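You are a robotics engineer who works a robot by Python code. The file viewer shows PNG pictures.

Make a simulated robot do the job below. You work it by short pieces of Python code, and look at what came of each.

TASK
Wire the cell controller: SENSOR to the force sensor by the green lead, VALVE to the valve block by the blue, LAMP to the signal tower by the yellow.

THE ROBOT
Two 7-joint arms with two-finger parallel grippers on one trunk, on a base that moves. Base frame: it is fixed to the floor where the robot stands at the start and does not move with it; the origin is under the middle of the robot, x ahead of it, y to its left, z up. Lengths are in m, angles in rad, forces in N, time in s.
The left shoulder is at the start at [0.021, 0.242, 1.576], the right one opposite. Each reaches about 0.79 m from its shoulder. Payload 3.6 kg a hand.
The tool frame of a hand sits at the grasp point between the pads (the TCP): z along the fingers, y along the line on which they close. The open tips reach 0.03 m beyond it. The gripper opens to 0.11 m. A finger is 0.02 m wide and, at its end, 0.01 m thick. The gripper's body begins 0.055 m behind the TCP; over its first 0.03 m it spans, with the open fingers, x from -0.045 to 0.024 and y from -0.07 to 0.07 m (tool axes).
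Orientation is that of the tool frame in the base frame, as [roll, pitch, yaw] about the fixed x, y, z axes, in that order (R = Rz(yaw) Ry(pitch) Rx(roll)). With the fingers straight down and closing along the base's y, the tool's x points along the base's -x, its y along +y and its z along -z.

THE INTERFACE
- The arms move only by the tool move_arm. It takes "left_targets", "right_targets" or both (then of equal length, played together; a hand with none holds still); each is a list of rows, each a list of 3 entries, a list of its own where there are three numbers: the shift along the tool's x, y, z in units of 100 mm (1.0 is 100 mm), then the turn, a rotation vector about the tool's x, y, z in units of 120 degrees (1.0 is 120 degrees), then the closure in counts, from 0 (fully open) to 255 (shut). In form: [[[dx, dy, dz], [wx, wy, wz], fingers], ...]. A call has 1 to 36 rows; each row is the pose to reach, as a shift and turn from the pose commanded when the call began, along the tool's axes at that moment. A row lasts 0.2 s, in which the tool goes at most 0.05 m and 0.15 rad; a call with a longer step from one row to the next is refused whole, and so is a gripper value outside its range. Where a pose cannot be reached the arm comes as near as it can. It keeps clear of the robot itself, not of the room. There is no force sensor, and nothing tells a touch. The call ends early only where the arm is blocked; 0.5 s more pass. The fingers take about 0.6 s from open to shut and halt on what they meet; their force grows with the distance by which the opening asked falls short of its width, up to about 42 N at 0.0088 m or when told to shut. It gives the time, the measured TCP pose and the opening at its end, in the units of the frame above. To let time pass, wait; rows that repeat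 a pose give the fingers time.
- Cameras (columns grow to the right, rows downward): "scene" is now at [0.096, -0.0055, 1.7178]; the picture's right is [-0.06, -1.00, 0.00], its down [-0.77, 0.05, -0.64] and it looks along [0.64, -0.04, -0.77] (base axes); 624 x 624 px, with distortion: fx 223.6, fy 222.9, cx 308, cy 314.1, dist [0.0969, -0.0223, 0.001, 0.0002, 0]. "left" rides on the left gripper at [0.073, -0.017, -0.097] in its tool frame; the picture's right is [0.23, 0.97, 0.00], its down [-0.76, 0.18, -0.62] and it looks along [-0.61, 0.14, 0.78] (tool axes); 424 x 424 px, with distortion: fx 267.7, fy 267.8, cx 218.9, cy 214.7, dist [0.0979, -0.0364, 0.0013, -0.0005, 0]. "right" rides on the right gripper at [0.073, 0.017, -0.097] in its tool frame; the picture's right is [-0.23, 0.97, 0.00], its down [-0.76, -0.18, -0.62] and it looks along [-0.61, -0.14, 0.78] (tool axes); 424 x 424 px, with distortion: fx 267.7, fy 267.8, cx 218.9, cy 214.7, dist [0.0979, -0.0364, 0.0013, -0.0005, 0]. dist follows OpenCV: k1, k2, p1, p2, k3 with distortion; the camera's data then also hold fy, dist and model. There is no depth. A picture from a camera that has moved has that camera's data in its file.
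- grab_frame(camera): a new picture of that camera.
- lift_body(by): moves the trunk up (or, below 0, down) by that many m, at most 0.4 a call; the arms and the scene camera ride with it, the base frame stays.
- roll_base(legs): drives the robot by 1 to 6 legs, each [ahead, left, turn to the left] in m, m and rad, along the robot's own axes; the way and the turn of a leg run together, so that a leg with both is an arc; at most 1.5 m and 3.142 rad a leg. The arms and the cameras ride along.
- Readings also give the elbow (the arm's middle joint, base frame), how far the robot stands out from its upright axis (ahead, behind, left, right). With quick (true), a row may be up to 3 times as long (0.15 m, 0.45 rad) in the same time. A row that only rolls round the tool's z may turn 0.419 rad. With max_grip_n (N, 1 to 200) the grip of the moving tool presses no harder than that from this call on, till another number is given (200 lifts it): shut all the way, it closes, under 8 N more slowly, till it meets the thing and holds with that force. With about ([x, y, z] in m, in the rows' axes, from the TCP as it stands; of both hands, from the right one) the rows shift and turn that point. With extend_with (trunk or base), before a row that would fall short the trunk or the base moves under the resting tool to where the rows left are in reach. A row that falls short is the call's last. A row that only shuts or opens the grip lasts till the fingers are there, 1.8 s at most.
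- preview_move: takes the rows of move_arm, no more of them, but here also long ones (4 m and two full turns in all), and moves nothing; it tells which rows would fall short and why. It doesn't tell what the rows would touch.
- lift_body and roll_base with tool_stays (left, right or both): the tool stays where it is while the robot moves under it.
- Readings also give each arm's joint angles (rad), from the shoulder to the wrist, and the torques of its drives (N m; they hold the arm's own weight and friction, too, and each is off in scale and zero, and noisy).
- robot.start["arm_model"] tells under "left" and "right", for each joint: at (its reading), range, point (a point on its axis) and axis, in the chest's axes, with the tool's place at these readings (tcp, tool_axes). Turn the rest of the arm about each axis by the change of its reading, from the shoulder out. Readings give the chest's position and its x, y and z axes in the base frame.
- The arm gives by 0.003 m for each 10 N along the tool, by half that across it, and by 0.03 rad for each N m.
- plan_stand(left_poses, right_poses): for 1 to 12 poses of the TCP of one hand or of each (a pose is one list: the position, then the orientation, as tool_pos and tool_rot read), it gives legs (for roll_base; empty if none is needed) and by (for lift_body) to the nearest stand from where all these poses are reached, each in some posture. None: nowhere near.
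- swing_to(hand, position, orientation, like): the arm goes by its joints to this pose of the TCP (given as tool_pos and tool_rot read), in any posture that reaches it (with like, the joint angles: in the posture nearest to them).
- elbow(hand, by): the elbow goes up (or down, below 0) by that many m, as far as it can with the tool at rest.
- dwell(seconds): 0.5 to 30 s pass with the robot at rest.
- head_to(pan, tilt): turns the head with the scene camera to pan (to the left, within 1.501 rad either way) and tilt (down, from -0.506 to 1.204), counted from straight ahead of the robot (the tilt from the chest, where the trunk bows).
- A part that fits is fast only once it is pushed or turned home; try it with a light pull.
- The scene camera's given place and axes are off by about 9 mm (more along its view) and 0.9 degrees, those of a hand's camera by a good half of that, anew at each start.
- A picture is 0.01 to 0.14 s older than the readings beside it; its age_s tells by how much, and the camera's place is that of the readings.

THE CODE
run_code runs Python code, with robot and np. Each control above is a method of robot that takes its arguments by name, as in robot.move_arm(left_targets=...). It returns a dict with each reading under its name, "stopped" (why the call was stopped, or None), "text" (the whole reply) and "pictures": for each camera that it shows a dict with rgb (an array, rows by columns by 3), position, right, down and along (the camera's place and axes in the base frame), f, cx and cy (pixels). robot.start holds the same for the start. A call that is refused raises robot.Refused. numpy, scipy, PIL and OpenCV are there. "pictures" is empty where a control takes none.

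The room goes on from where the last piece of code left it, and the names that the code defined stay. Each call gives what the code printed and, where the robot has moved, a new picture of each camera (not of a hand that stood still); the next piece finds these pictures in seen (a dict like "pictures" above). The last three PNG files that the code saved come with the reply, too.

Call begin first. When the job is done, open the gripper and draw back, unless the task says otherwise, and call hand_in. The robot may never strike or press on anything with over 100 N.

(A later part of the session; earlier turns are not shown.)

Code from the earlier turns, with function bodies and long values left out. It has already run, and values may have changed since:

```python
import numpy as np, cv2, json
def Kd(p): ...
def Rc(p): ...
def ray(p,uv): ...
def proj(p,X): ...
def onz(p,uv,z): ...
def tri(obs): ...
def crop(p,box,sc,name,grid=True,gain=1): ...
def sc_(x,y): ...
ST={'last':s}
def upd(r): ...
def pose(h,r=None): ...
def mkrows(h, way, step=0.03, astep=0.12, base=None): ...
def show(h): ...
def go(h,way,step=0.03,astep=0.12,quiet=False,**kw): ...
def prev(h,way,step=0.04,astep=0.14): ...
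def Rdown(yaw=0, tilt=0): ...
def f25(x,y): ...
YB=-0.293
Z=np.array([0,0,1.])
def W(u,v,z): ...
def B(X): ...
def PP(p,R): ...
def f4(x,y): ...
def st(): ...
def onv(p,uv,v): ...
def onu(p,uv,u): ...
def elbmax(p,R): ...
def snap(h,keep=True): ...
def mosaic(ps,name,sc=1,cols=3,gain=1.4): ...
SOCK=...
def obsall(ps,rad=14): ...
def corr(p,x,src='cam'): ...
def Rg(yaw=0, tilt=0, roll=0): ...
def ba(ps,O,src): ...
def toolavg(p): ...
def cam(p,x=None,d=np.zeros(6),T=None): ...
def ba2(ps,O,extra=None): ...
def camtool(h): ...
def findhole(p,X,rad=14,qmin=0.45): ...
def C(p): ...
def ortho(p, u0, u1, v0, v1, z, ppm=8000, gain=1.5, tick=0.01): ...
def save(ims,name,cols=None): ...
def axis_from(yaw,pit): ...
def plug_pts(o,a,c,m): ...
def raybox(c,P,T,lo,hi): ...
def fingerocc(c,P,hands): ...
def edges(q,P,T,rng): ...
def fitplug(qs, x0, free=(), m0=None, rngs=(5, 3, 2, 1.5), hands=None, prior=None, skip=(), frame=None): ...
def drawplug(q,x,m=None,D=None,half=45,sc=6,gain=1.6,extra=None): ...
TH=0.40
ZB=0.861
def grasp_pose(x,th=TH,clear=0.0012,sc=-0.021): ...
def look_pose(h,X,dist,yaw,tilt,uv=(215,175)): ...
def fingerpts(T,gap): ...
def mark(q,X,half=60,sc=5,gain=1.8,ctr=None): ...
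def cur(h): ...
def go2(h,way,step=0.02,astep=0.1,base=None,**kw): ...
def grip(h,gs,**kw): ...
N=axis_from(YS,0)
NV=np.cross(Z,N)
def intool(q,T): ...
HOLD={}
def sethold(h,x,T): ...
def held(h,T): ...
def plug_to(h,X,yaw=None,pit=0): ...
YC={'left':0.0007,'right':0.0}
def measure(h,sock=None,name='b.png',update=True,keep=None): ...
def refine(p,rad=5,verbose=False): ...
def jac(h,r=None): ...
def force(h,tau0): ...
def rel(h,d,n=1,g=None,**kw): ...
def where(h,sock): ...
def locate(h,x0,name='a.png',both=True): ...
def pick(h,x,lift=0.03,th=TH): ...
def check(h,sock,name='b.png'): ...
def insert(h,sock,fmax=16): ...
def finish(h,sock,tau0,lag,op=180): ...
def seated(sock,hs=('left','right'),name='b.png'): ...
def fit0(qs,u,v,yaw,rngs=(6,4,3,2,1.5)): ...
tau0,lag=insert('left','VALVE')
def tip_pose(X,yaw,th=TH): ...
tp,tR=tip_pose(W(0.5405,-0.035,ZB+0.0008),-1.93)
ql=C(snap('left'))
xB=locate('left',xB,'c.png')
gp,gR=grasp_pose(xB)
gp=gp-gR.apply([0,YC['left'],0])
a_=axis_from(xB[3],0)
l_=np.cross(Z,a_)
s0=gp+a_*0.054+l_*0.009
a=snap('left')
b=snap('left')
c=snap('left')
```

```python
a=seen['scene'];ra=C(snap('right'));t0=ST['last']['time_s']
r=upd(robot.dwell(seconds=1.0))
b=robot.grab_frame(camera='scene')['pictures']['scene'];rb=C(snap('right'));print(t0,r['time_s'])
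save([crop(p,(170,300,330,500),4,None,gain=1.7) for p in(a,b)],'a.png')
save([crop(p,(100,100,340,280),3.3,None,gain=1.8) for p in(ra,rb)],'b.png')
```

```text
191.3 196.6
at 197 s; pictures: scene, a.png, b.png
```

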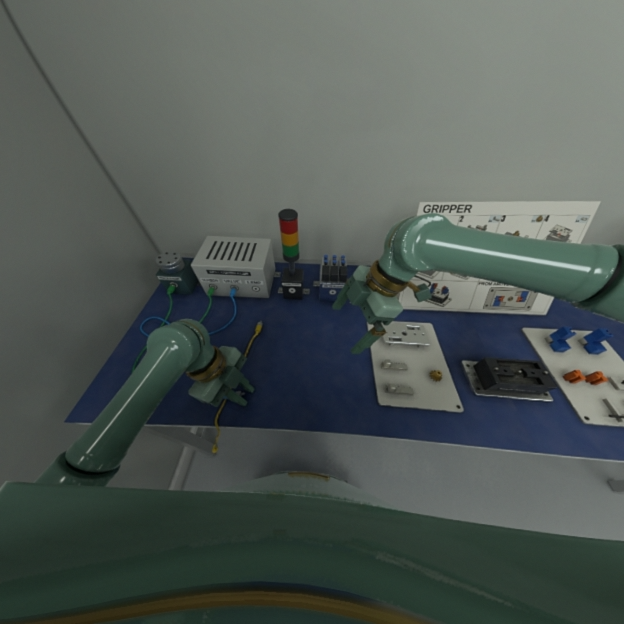

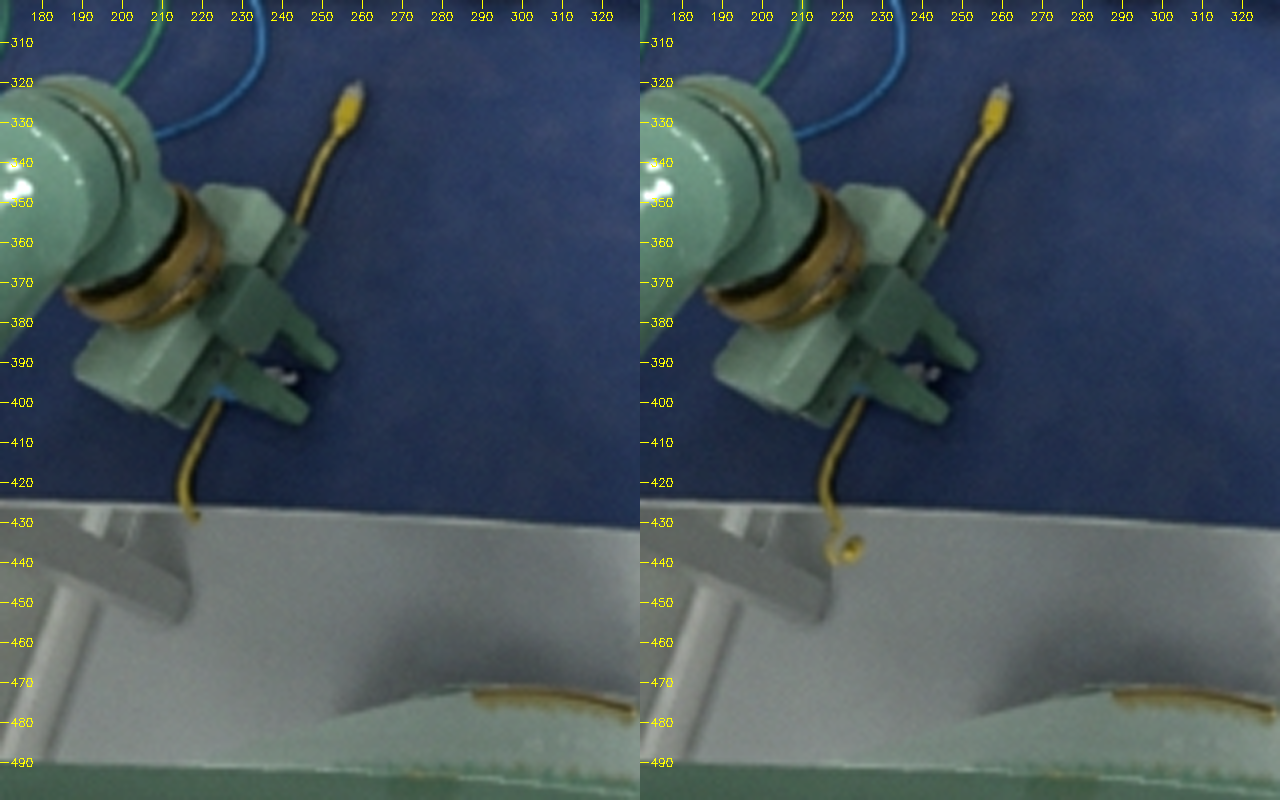

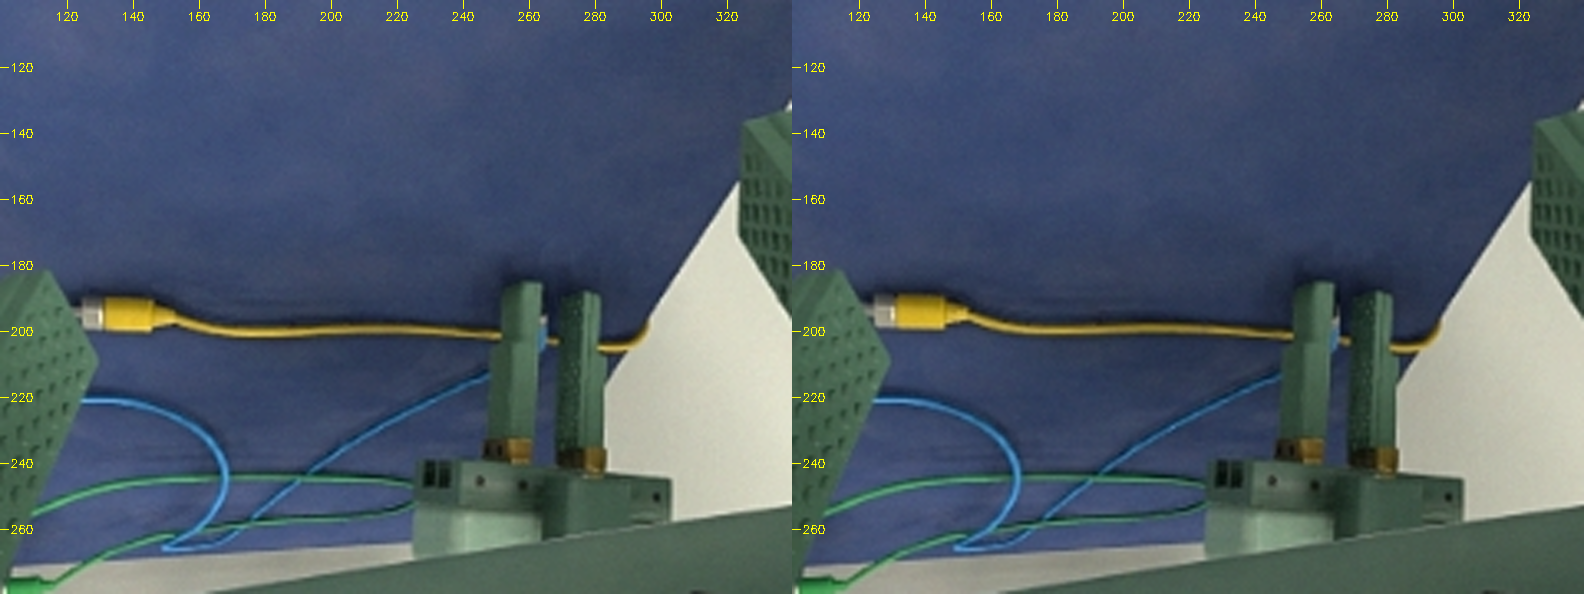

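```python
rel('left',a_*0.012+Z*0.004,1);rel('left',Z*0.05,3)
w=[(W(0.64,0.08,0.98),Rg(-1.5,0.4),120),(W(0.72,0.15,0.99),Rg(-1.3,0.45))]
for v in w:
    print(elbmax(*v[:2]));go2('left',[v],step=0.03);print(B(ST['last']['left_elbow']),ST['last']['stands out'])
    if B(ST['last']['left_elbow'])[1]>0.30: break
y0=B(onz(rb,(126,194),0.8683));print(y0)
xy2=np.r_[W(y0[0],y0[1],0.8683),YB-0.1,0]
gp,gR=grasp_pose(xy2)
go2('right',[(W(0.72,-0.14,1.0),Rg(0.8,0.4),180),(gp+[0,0,0.04],gR)],step=0.03,astep=0.13);st()
xy2=locate('right',xy2,'a.png')
qr=refine(snap('right'));save([mark(qr,fingerpts(qr['T'],qr['gap']),70,5)],'b.png')
```

```text
(0.344, 0.365, 0.154)
[0.3813 0.2401 1.0492] [0.493, 0.316, 0.496, 0.462]
(0.341, 0.443, 0.23)
[0.4242 0.2403 1.063 ] [0.509, 0.316, 0.482, 0.462]
[ 0.7737 -0.0022  0.8683]
left B [0.7202 0.1514 0.9906] elbowB [0.426  0.2384 1.0632] q [0.421, 0.599, -0.021, 1.689, 1.885, -2.276, -0.236] gap 0.0578
right B [ 0.7406 -0.0129  0.9353] elbowB [ 0.5572 -0.2696  1.1736] q [1.183, -0.412, -1.6, 0.803, 1.222, -1.557, 1.84] gap 0.0318
base [ 0.2642 -0.1782] -0.29 out [0.509, 0.316, 0.483, 0.312] chest [ 0.2893 -0.1782  1.2946]
plug [0.7731 0.0041 0.8693] -0.017 -0.002 e 0.24
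at 211 s; pictures: scene, right, left, a.png, b.png
```

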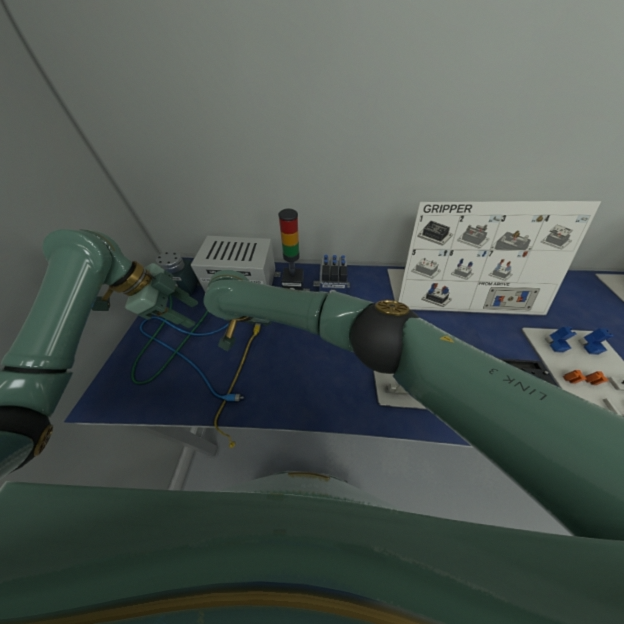

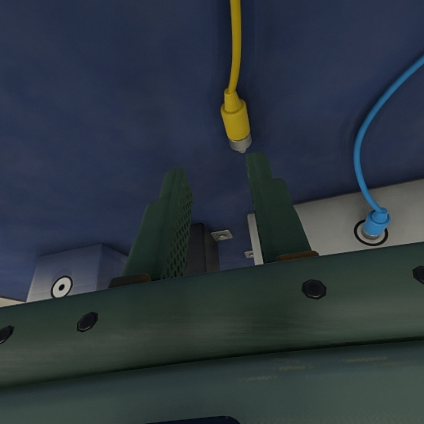

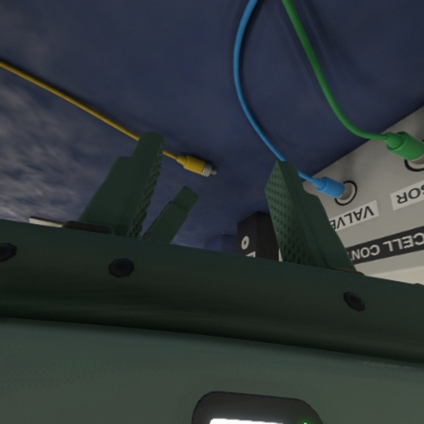

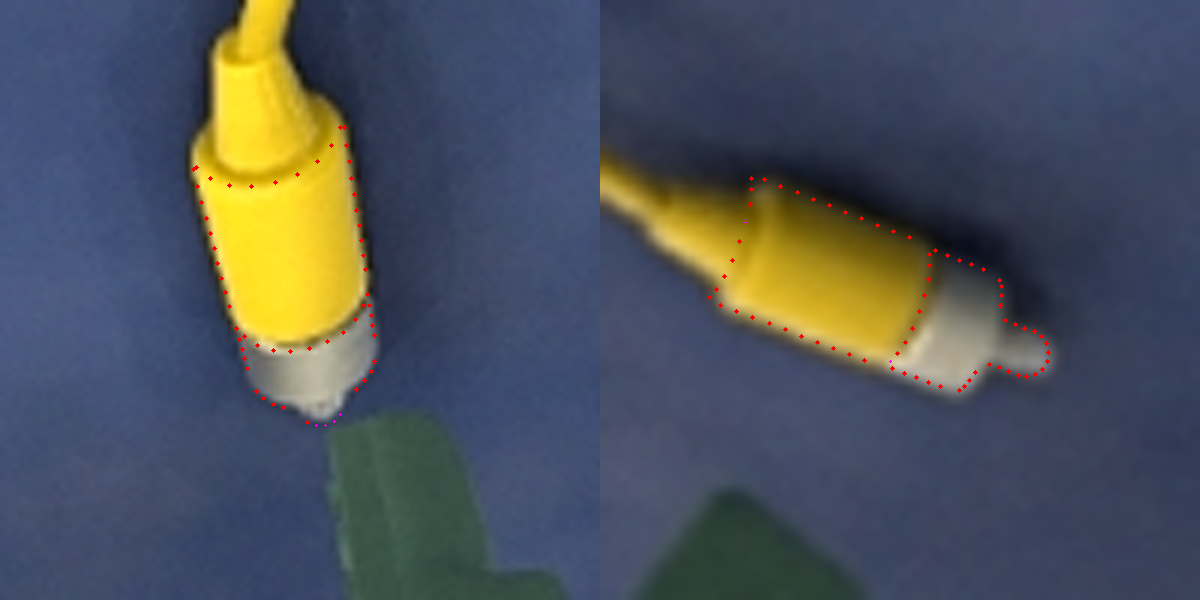

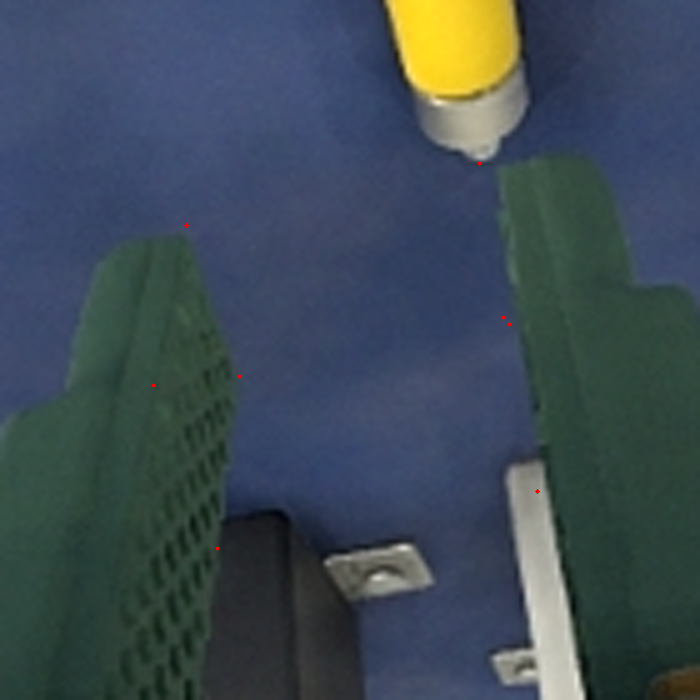

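```python
r=upd(robot.roll_base(legs=[[0,0.06,0]],tool_stays='both'));st()
YC['right']=0.0007
gp,gR=grasp_pose(xy2)
prev('right',[(gp+[0,0,0.03],gR),(gp,gR)])
go2('right',[(gp+[0,0,0.03],gR)])
xy2=locate('right',xy2,'a.png')
pick('right',xy2,lift=0.008)
T,xw=measure('right',update=False);st()
```

```text
left B [0.7202 0.1507 0.9903] elbowB [0.4363 0.2786 1.0511] q [0.436, 0.529, -0.126, 1.78, 1.817, -2.248, -0.113] gap 0.0578
right B [ 0.7406 -0.0124  0.9354] elbowB [ 0.583  -0.2804  1.1623] q [1.183, -0.159, -1.593, 1.164, 1.237, -1.662, 1.957] gap 0.0318
base [ 0.2657 -0.1189] -0.291 out [0.509, 0.316, 0.465, 0.303] chest [ 0.2899 -0.1182  1.2951]
every row is in reach
plug [0.7736 0.0028 0.8693] -0.006 -0.009 e 0.29
at [-0.     -0.     -0.0008] [-0.0046  0.0016 -0.0015]
gap 0.0134 [10.46, -3.92, 6.17, 2.18, -0.46, -0.06, -0.03]
expected [array([-0.0173,  0.0007,  0.0337]), array([-0.9218,  0.    ,  0.3877])]
right [] [0. 0. 0.]
left [] [0. 0. 0.]
in tool [-0.0177  0.0009  0.0332] [-0.9323 -0.0026  0.3617] change [-0.0004  0.0002 -0.0005] e 0.27 gap 0.0134
left B [0.7202 0.1513 0.9901] elbowB [0.4363 0.2786 1.0511] q [0.436, 0.529, -0.126, 1.78, 1.817, -2.248, -0.113] gap 0.0578
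right B [0.7442 0.0004 0.8995] elbowB [ 0.5679 -0.2593  1.1471] q [1.122, -0.229, -1.614, 0.998, 1.145, -1.517, 1.831] gap 0.0134
base [ 0.2657 -0.119 ] -0.291 out [0.509, 0.316, 0.465, 0.306] chest [ 0.29   -0.1179  1.2951]
at 224 s; pictures: scene, right, a.png, b.png
```

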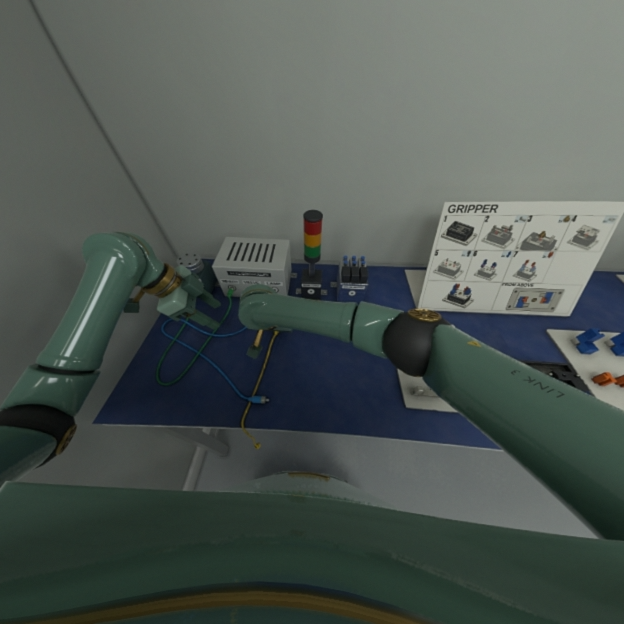

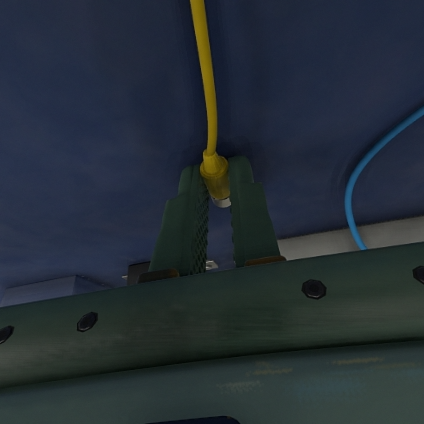

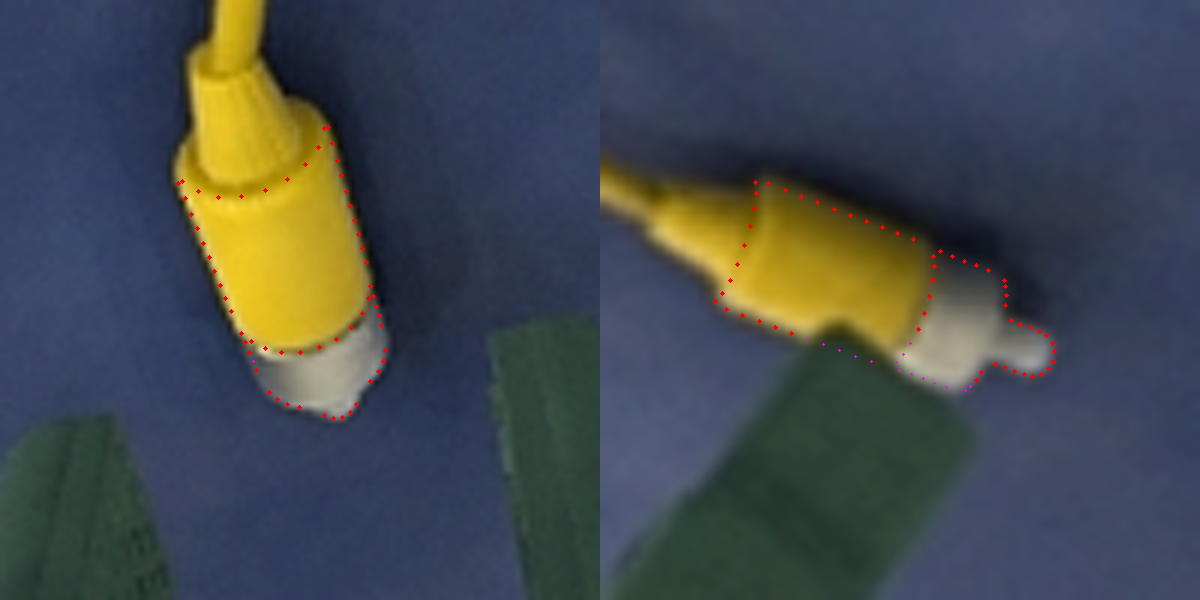

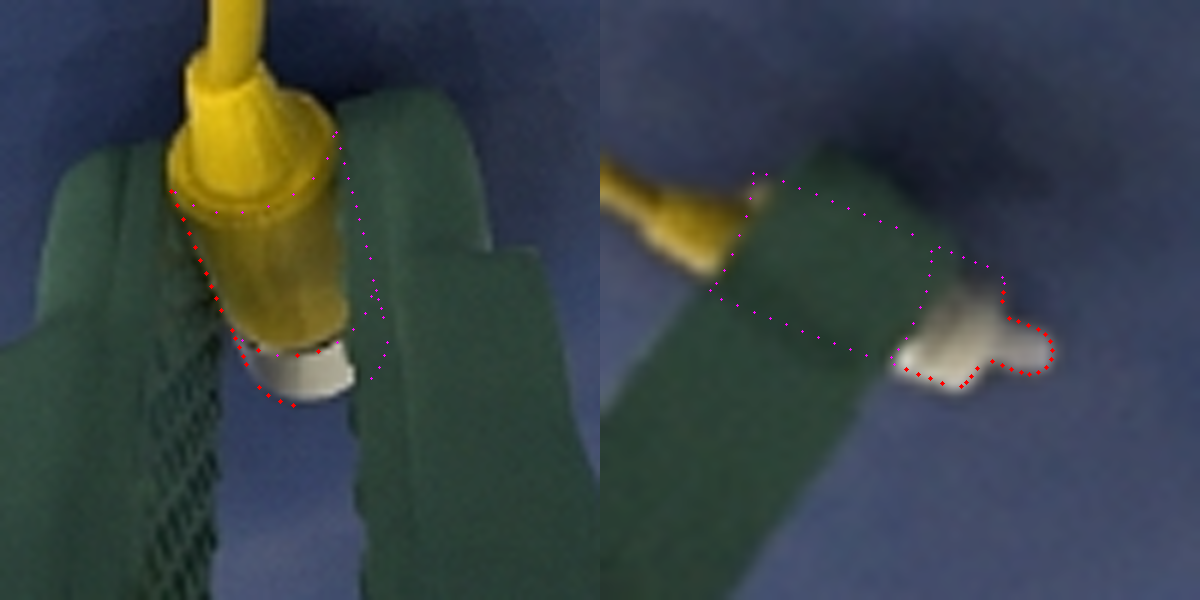

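```python
HOLD['right']=[np.array([-0.0174,0.0009,0.0337]),np.array([-np.cos(.395),0,np.sin(.395)])]
def boot_to(h,X,yaw): return plug_to(h,np.array(X)+axis_from(YB+yaw,0)*0.043,yaw=YB+yaw)
go2('right',[boot_to('right',W(0.732,-0.015,0.88),0.65),boot_to('right',W(0.728,-0.035,0.88),1.25)],step=0.01,astep=0.1)
r=upd(robot.roll_base(legs=[[0,-0.06,0]],tool_stays='both'));st()
xB=np.r_[W(0.562,-0.002,0.8683),YB-1.45,0]
gp,gR=grasp_pose(xB)
go2('left',[(W(0.62,0.12,0.98),Rg(-1.45,0.4),180)],step=0.025);st()
go2('left',[(W(0.56,0.07,0.97),gR),(gp+[0,0,0.05],gR)]);st()
ql=C(snap('left'))
save([ortho(ql,0.49,0.63,-0.06,0.08,0.866,6000)],'a.png')
```

```text
left B [0.721  0.1519 0.9912] elbowB [0.4244 0.2403 1.0618] q [0.421, 0.607, -0.031, 1.689, 1.885, -2.26, -0.239] gap 0.0578
right B [ 0.7338 -0.0206  0.906 ] elbowB [ 0.5752 -0.3385  1.1555] q [1.157, -0.164, -1.585, 0.963, 1.47, -1.127, 0.222] gap 0.0134
base [ 0.2624 -0.1776] -0.297 out [0.522, 0.316, 0.486, 0.303] chest [ 0.2893 -0.1772  1.2954]
left B [0.62   0.1197 0.9819] elbowB [0.346  0.2659 1.0554] q [0.11, 0.693, 0.014, 2.075, 1.958, -2.257, -0.18] gap 0.032
right B [ 0.7333 -0.0225  0.9067] elbowB [ 0.5752 -0.3385  1.1555] q [1.155, -0.164, -1.585, 0.962, 1.47, -1.127, 0.22] gap 0.0134
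base [ 0.2623 -0.1775] -0.297 out [0.521, 0.316, 0.515, 0.303] chest [ 0.2889 -0.1769  1.2957]
left B [0.5597 0.0257 0.941 ] elbowB [0.3    0.2054 1.0171] q [-0.066, 0.482, -0.14, 2.297, 1.639, -2.234, -0.079] gap 0.032
right B [ 0.7336 -0.0223  0.9067] elbowB [ 0.5752 -0.3385  1.1555] q [1.155, -0.164, -1.585, 0.962, 1.47, -1.126, 0.22] gap 0.0134
base [ 0.2623 -0.1775] -0.297 out [0.522, 0.316, 0.453, 0.303] chest [ 0.2899 -0.177   1.2954]
at 235 s; pictures: scene, right, left, a.png
```

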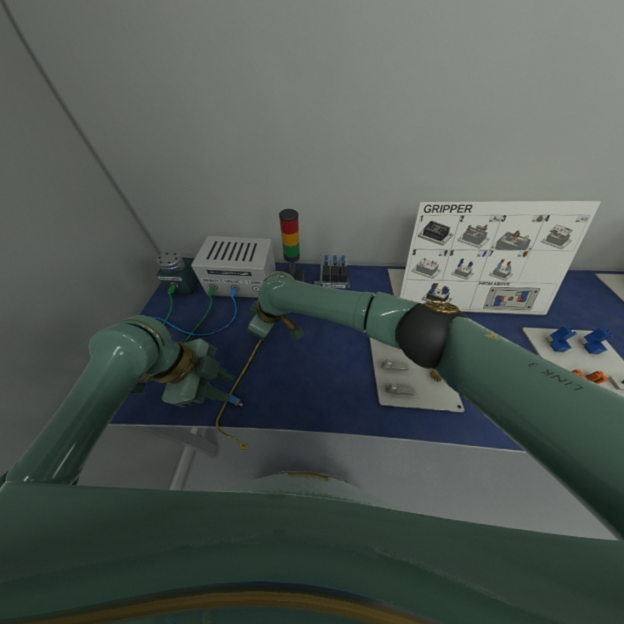

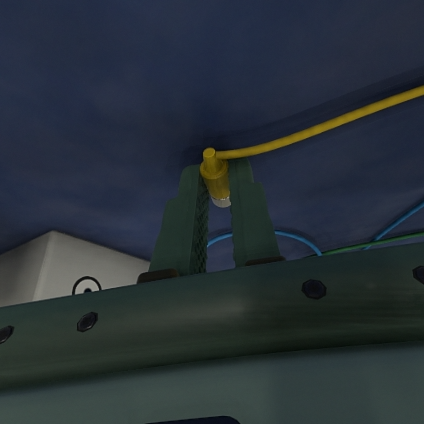

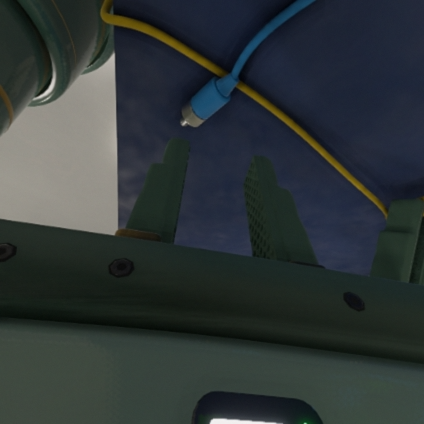

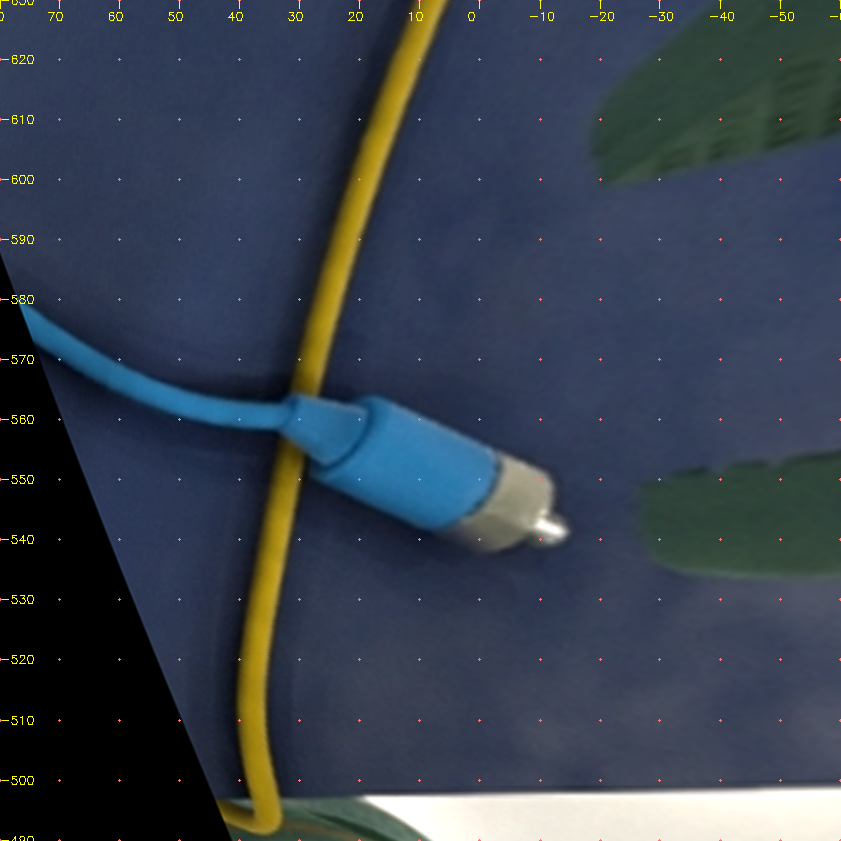

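```python
xB=np.r_[W(0.5462,-0.001,0.8683),YB-2.07,0]
gp,gR=grasp_pose(xB,sc=-0.0185)
go2('left',[(gp+[0,0,0.03],gR,203)]);st()
xB=locate('left',xB,'a.png',both=False)
def pick(h,x,lift=0.03,th=TH,sc=-0.021,gs=(205,215,255,255)):
    gp,gR=grasp_pose(x,th,sc=sc);gp=gp-gR.apply([0,YC[h],0])
    go2(h,[(gp+[0,0,0.016],gR)],step=0.01)
    go2(h,[(gp+[0,0,0.003],gR)],step=0.007)
    go2(h,[(gp+[0,0,-0.0003],gR)],step=0.005)
    T=cur(h);print('at',B(T[0]-gp),(gR.inv()*T[1]).as_rotvec())
    grip(h,gs)
    T=cur(h);x=x.copy();x[2]=0.8683;x[4]=0;sethold(h,x,T);o,a=HOLD[h];o[1]=YC[h];a[1]=0;a/=np.linalg.norm(a);print('expected',HOLD[h])
    rel(h,Z*lift,3)
pick('left',xB,lift=0.04,sc=-0.0185,gs=(212,218,255,255))
ql=C(snap('left'));save([drawplug(ql,held('left',ql['T']),half=50)],'b.png')
```

```text
left B [0.5575 0.0213 0.9244] elbowB [0.3447 0.2197 1.0233] q [0.103, 0.543, -0.304, 2.119, 1.894, -2.395, -0.485] gap 0.0231
right B [ 0.7336 -0.0223  0.9066] elbowB [ 0.5788 -0.3365  1.152 ] q [1.157, -0.164, -1.585, 0.963, 1.47, -1.127, 0.222] gap 0.0134
base [ 0.2623 -0.1775] -0.297 out [0.522, 0.316, 0.469, 0.303] chest [ 0.29   -0.1772  1.2949]
plug [ 0.5433 -0.      0.8716] -2.02 -0.006 e 0.22
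at [-0.0004  0.0005 -0.    ] [-0.0031  0.0043 -0.0002]
gap 0.0137 [5.06, 4.58, 3.74, 4.41, 0.48, 0.29, -0.47]
expected [array([-0.0149,  0.0007,  0.0334]), array([-0.9221,  0.    ,  0.387 ])]
at 241 s; pictures: scene, left, a.png, b.png
```

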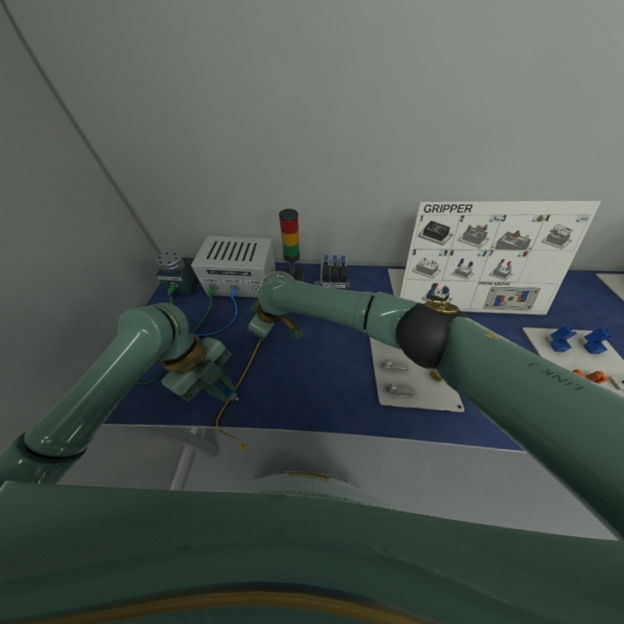

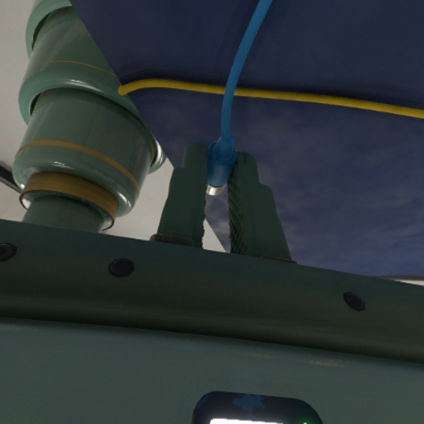

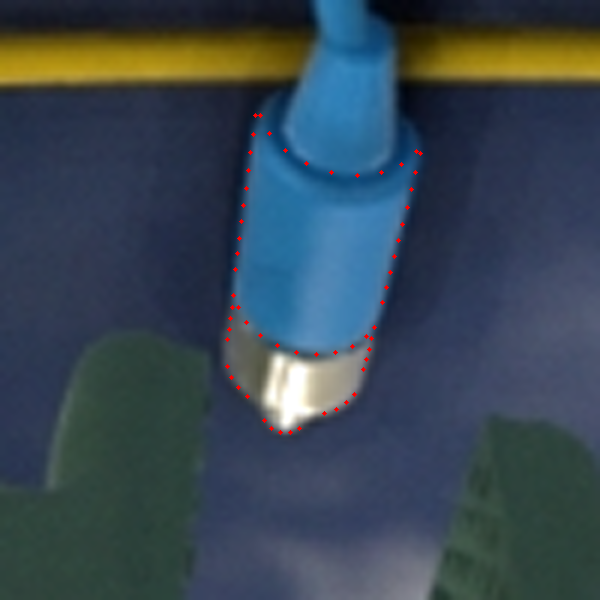

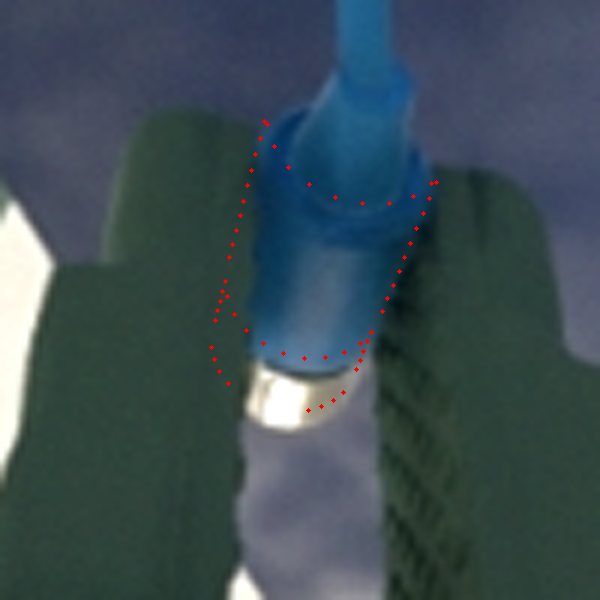

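```python
HOLD['left']=[np.array([-0.0177,0.0008,0.0344]),np.array([-np.cos(.40),0,np.sin(.40)])]
w=plug_to('left',W(0.60,0.06,0.915),yaw=YB-1.7);print(elbmax(*w))
go2('left',[w],step=0.015);st()
wr=[(W(0.72,-0.10,0.97),Rg(1.0,0.4)),(W(0.66,-0.22,1.05),Rg(0.7,0.45)),(W(0.58,-0.30,1.09),Rg(0.6,0.45))]
prev('right',wr)
go2('right',wr,step=0.012);st()
```

```text
(0.349, 0.366, 0.163)
left B [0.6034 0.0877 0.9399] elbowB [0.3471 0.2383 1.0353] q [0.098, 0.602, -0.091, 2.037, 1.883, -2.292, -0.394] gap 0.0137
right B [ 0.7335 -0.0225  0.9066] elbowB [ 0.5788 -0.3365  1.152 ] q [1.157, -0.164, -1.585, 0.965, 1.47, -1.127, 0.222] gap 0.0134
base [ 0.2623 -0.1775] -0.297 out [0.522, 0.316, 0.489, 0.303] chest [ 0.2891 -0.1769  1.2959]
right hand would fall short: row 10 (row 10: joint 4 at its end (1 is at the shoulder); short by 0.026 m and 0.017 rad; the last pose is in reach with the trunk moved by 0.1 m; with extend_with the robot looks for a place from which the rows are in reach)
left B [0.6034 0.0878 0.9403] elbowB [0.3466 0.2404 1.0399] q [0.099, 0.604, -0.091, 2.035, 1.887, -2.292, -0.394] gap 0.0137
right B [ 0.5981 -0.2827  1.0802] elbowB [ 0.5449 -0.6214  1.2543] q [1.477, 0.796, -1.599, 2.513, 1.473, -1.642, 1.627] gap 0.0134
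base [ 0.2623 -0.1775] -0.297 out [0.403, 0.316, 0.49, 0.506] chest [ 0.289  -0.1771  1.2959]
at 249 s; pictures: scene, right, left
```

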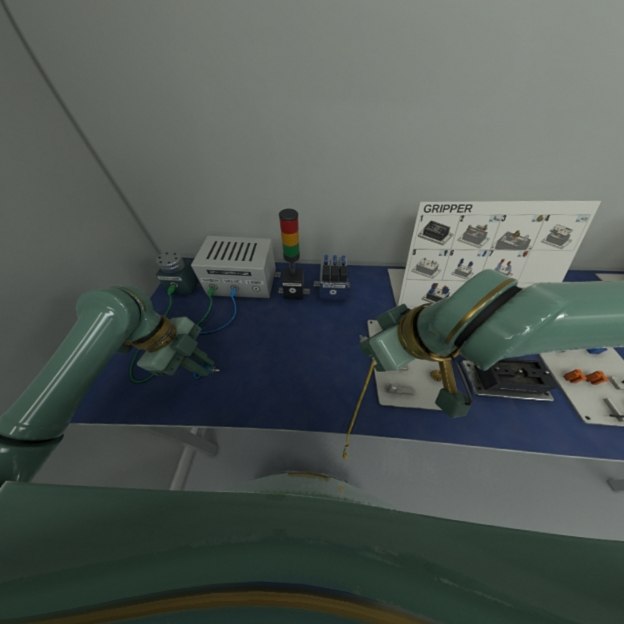

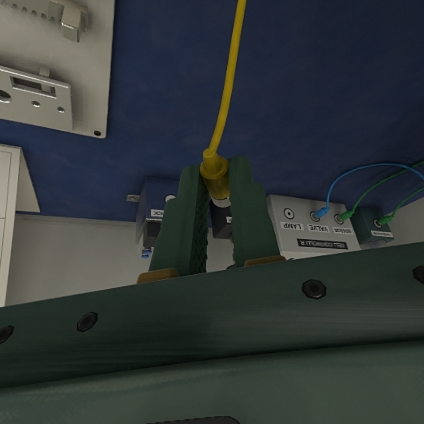

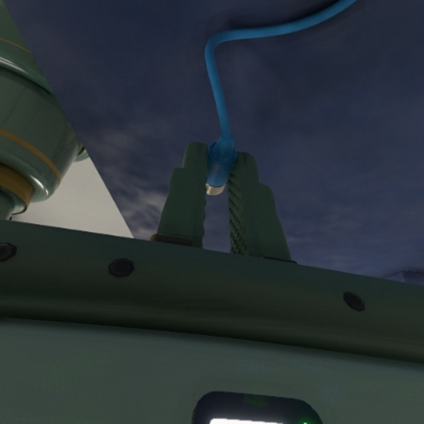

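```python
qr=C(snap('right'))
for X in [W(0.68,-0.10,0.91),W(0.70,-0.13,0.91),W(0.72,-0.16,0.91)]: print(proj(qr,X))
w1=plug_to('left',W(0.62,-0.03,0.915),yaw=YB-1.5);w2=plug_to('left',W(0.68,-0.11,0.915),yaw=YB-0.7)
go2('left',[w1,w2],step=0.012,astep=0.08);st()
T,xw=measure('left',update=False)
```

```text
[[309.5477 133.9583]]
[[280.1442 139.8786]]
[[251.7449 145.4985]]
left B [ 0.6558 -0.0903  0.939 ] elbowB [0.3664 0.0723 0.987 ] q [0.169, 0.065, -0.421, 2.068, 0.96, -2.162, 0.562] gap 0.0137
right B [ 0.5983 -0.2824  1.0803] elbowB [ 0.5421 -0.6171  1.2522] q [1.475, 0.796, -1.599, 2.513, 1.471, -1.641, 1.623] gap 0.0134
base [ 0.2623 -0.1775] -0.297 out [0.428, 0.316, 0.314, 0.506] chest [ 0.2893 -0.1766  1.296 ]
left [] [0. 0. 0.]
right ['LAMP'] [0.     0.0002 0.0002]
in tool [-0.0164  0.0008  0.034 ] [-0.8828 -0.0009  0.4697] change [ 0.0013 -0.     -0.0004] e 0.22 gap 0.0137
at 258 s; pictures: scene, left, b.png
```

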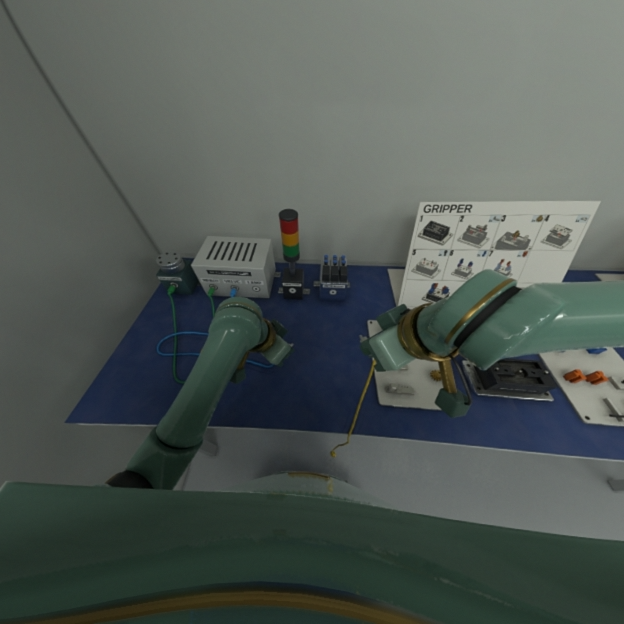

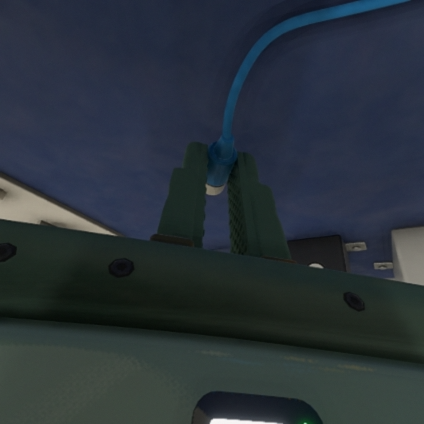

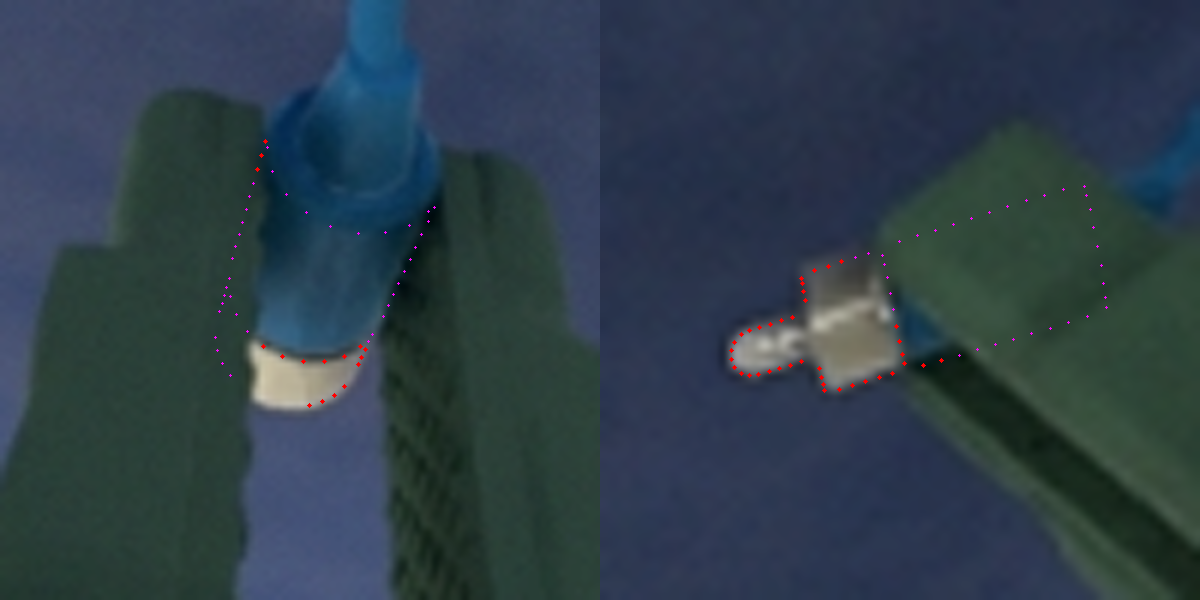

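```python
HOLD['left']=[np.array([-0.0168,0.0008,0.0341]),np.array([-np.cos(.405),0,np.sin(.405)])]
w1=plug_to('left',W(0.76,-0.20,0.91),yaw=YB-0.3);w2=plug_to('left',SOCK['vb']-N*0.04)
prev('left',[w1,w2,plug_to('left',SOCK['vb']+N*0.01)])
go2('left',[w1],step=0.01,astep=0.08);st()
a=robot.grab_frame(camera='scene')['pictures']['scene'];qr=C(snap('right'))
save([crop(a,(130,260,350,420),4,None,gain=1.6)],'a.png');crop(qr,(224,80,424,260),5,'b.png',gain=1.7);
```

```text
every row is in reach
left B [ 0.7314 -0.1919  0.9347] elbowB [ 0.4426 -0.0002  1.0178] q [0.442, -0.159, -0.618, 1.602, 0.6, -1.97, 0.984] gap 0.0137
right B [ 0.5984 -0.283   1.08  ] elbowB [ 0.5449 -0.6207  1.255 ] q [1.477, 0.796, -1.599, 2.513, 1.473, -1.642, 1.625] gap 0.0134
base [ 0.2623 -0.1775] -0.297 out [0.491, 0.316, 0.302, 0.507] chest [ 0.2888 -0.178   1.2954]
at 262 s; pictures: scene, left, a.png, b.png
```

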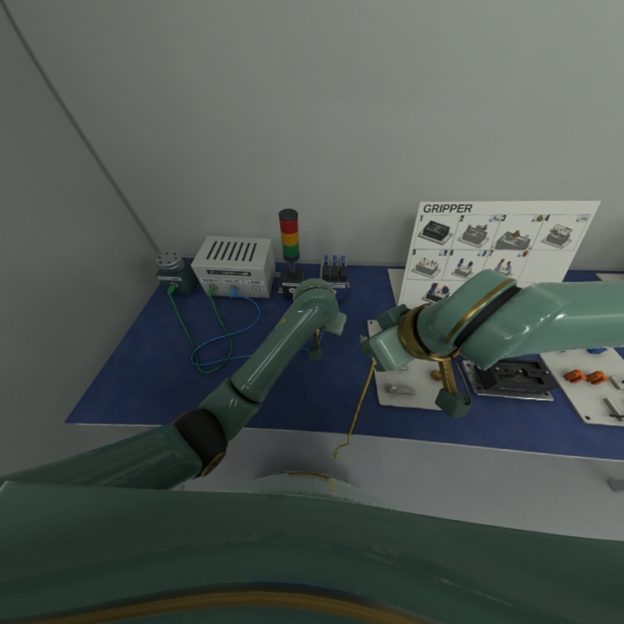

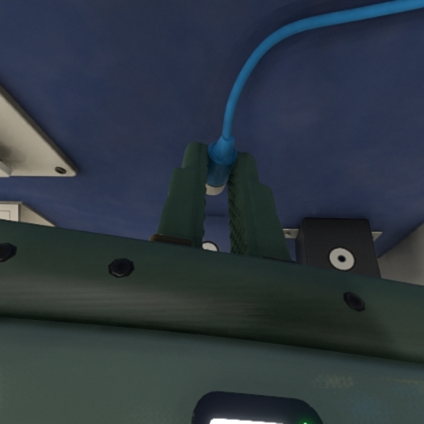

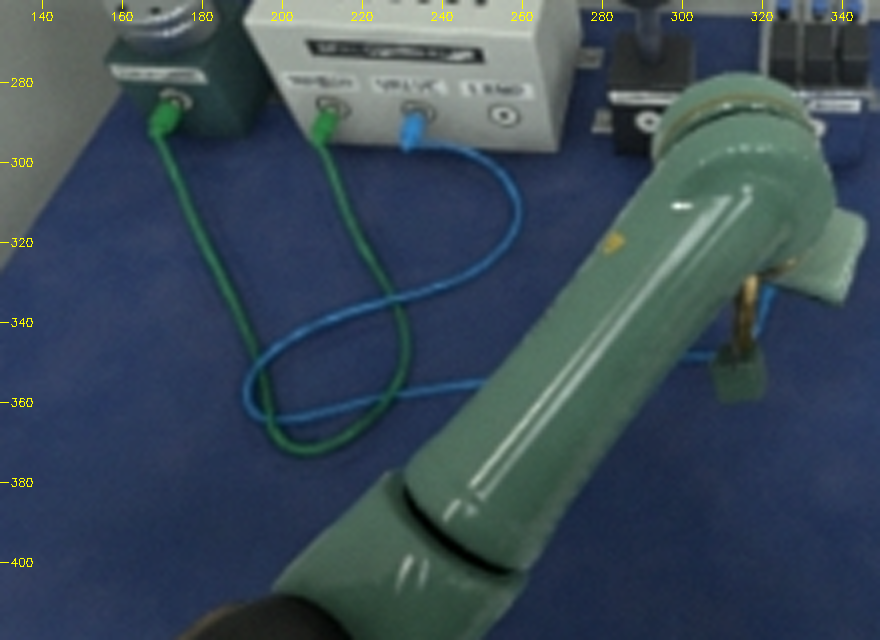

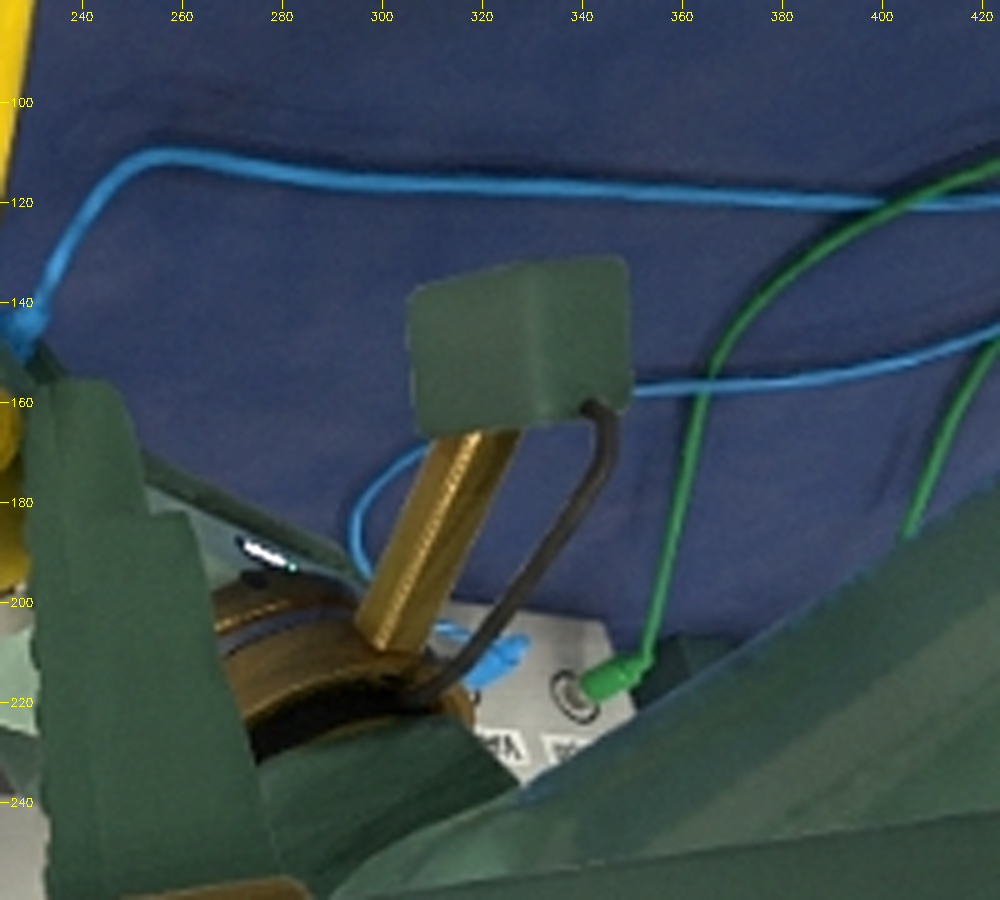

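```python
tp,tR=plug_to('left',SOCK['vb']-N*0.03)
go2('left',[(tp-N*0.02,tR),(tp,tR)],step=0.01,astep=0.06);st()
T=check('left','vb')
```

```text
left B [ 0.8292 -0.2206  0.9321] elbowB [ 0.5317 -0.0374  1.097 ] q [0.838, -0.276, -0.682, 0.941, 0.538, -1.679, 1.25] gap 0.0137
right B [ 0.5983 -0.2828  1.0803] elbowB [ 0.5422 -0.6218  1.2534] q [1.478, 0.796, -1.597, 2.513, 1.477, -1.642, 1.625] gap 0.0134
base [ 0.2623 -0.1775] -0.297 out [0.585, 0.316, 0.308, 0.507] chest [ 0.2886 -0.1776  1.295 ]
left ['tower'] [-0.0006  0.0006 -0.0006]
right ['LAMP'] [0.0001 0.0001 0.0004]
tip-socket mm (n,left,up) [-20.4   1.4   0.3] collar [-30.2   1.4   0.4] yaw 0.001 pitch -0.006
at 265 s; pictures: scene, left, b.png
```

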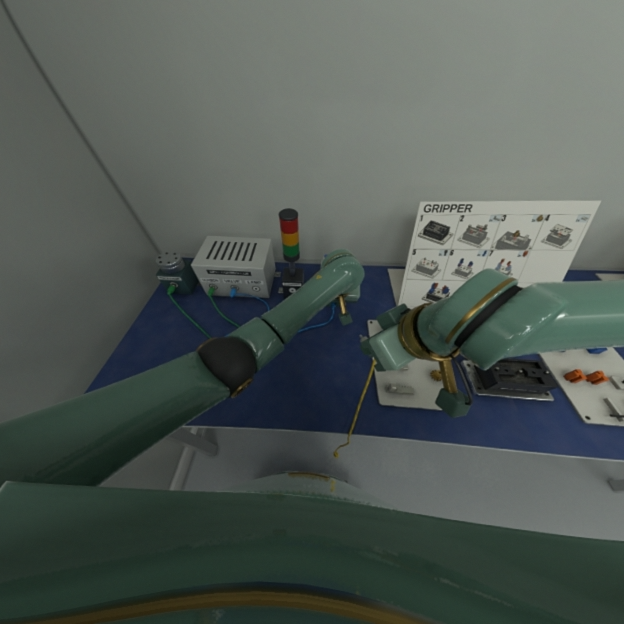

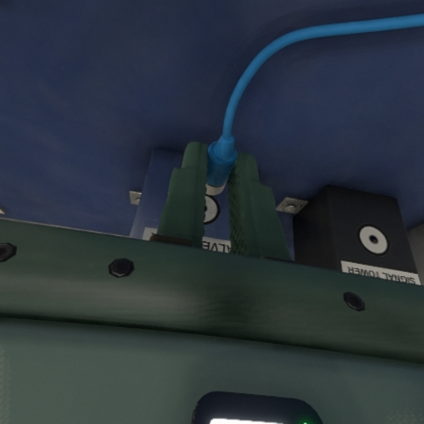

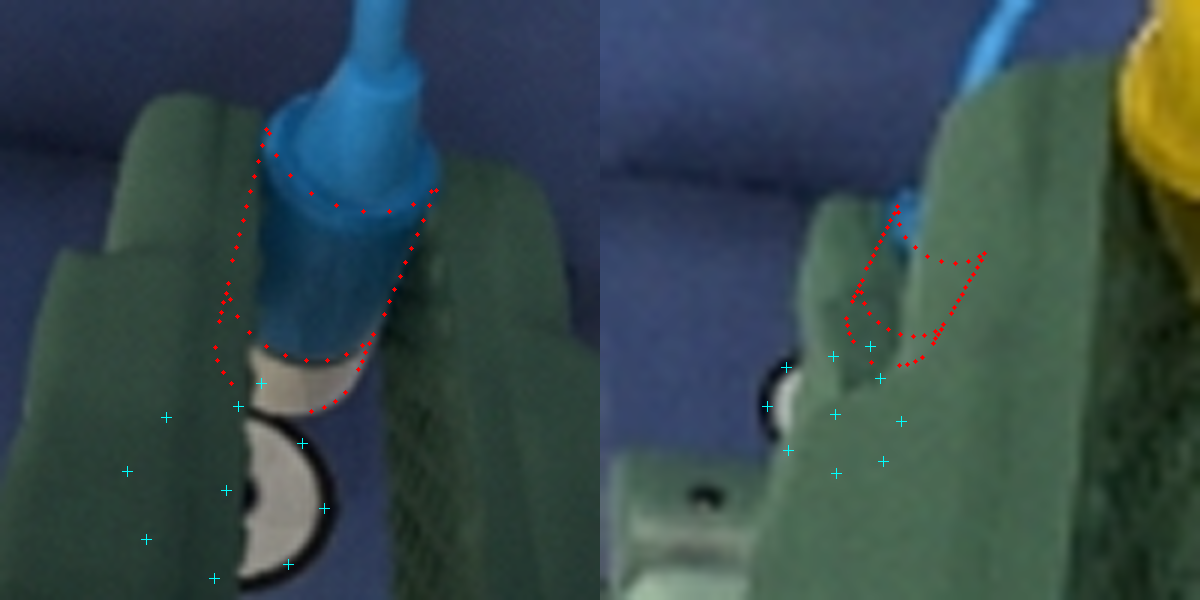

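```python
SOCK['vb']=SOCK['vb']+NV*0.0002+Z*0.0002
w=where('left','vb')[0]/1000
rel('left',N*0.011-NV*w[1]-Z*w[2],2)
tau0,lag=insert('left','vb')
T=check('left','vb')
```

```text
start (array([-12.1,   0.3,  -0.3]), np.float64(0.003), np.float64(-0.006))
3 (array([-9.5, -0.3,  0.1]), np.float64(0.004), np.float64(-0.008)) [ 0.4 -0.2 -0.4]
6 (array([-7.5, -0.2,  0.6]), np.float64(0.002), np.float64(-0.011)) [ 3.2 -0.7  1.2]
9 (array([-5.3,  0. ,  0.2]), np.float64(0.003), np.float64(-0.012)) [ 5.7 -1.  -0.3]
12 (array([-4.1, -0.1,  0.2]), np.float64(0.007), np.float64(-0.014)) [10.3 -3.1 -1.3]
14 (array([-1. ,  0.2,  0.1]), np.float64(0.007), np.float64(-0.013)) [ 9.2 -3.6 -1.1]
16 (array([-0. , -0.1,  0.2]), np.float64(0.006), np.float64(-0.016)) [ 8.1 -3.   1.1]
18 (array([ 0. , -0.2,  0.2]), np.float64(0.006), np.float64(-0.018)) [13.9 -3.5  0.1]
20 (array([ 0.4,  0.3, -0.1]), np.float64(0.006), np.float64(-0.021)) [20.1 -4.  -1.3]
lag 0.007500000000000003
left ['tower'] [-0.0002  0.0004  0.0001]
right ['LAMP'] [0.     0.0005 0.0006]
tip-socket mm (n,left,up) [10.1  0.4 -0.3] collar [ 0.4  0.3 -0.1] yaw 0.006 pitch -0.022
at 273 s; pictures: scene, left, b.png
```

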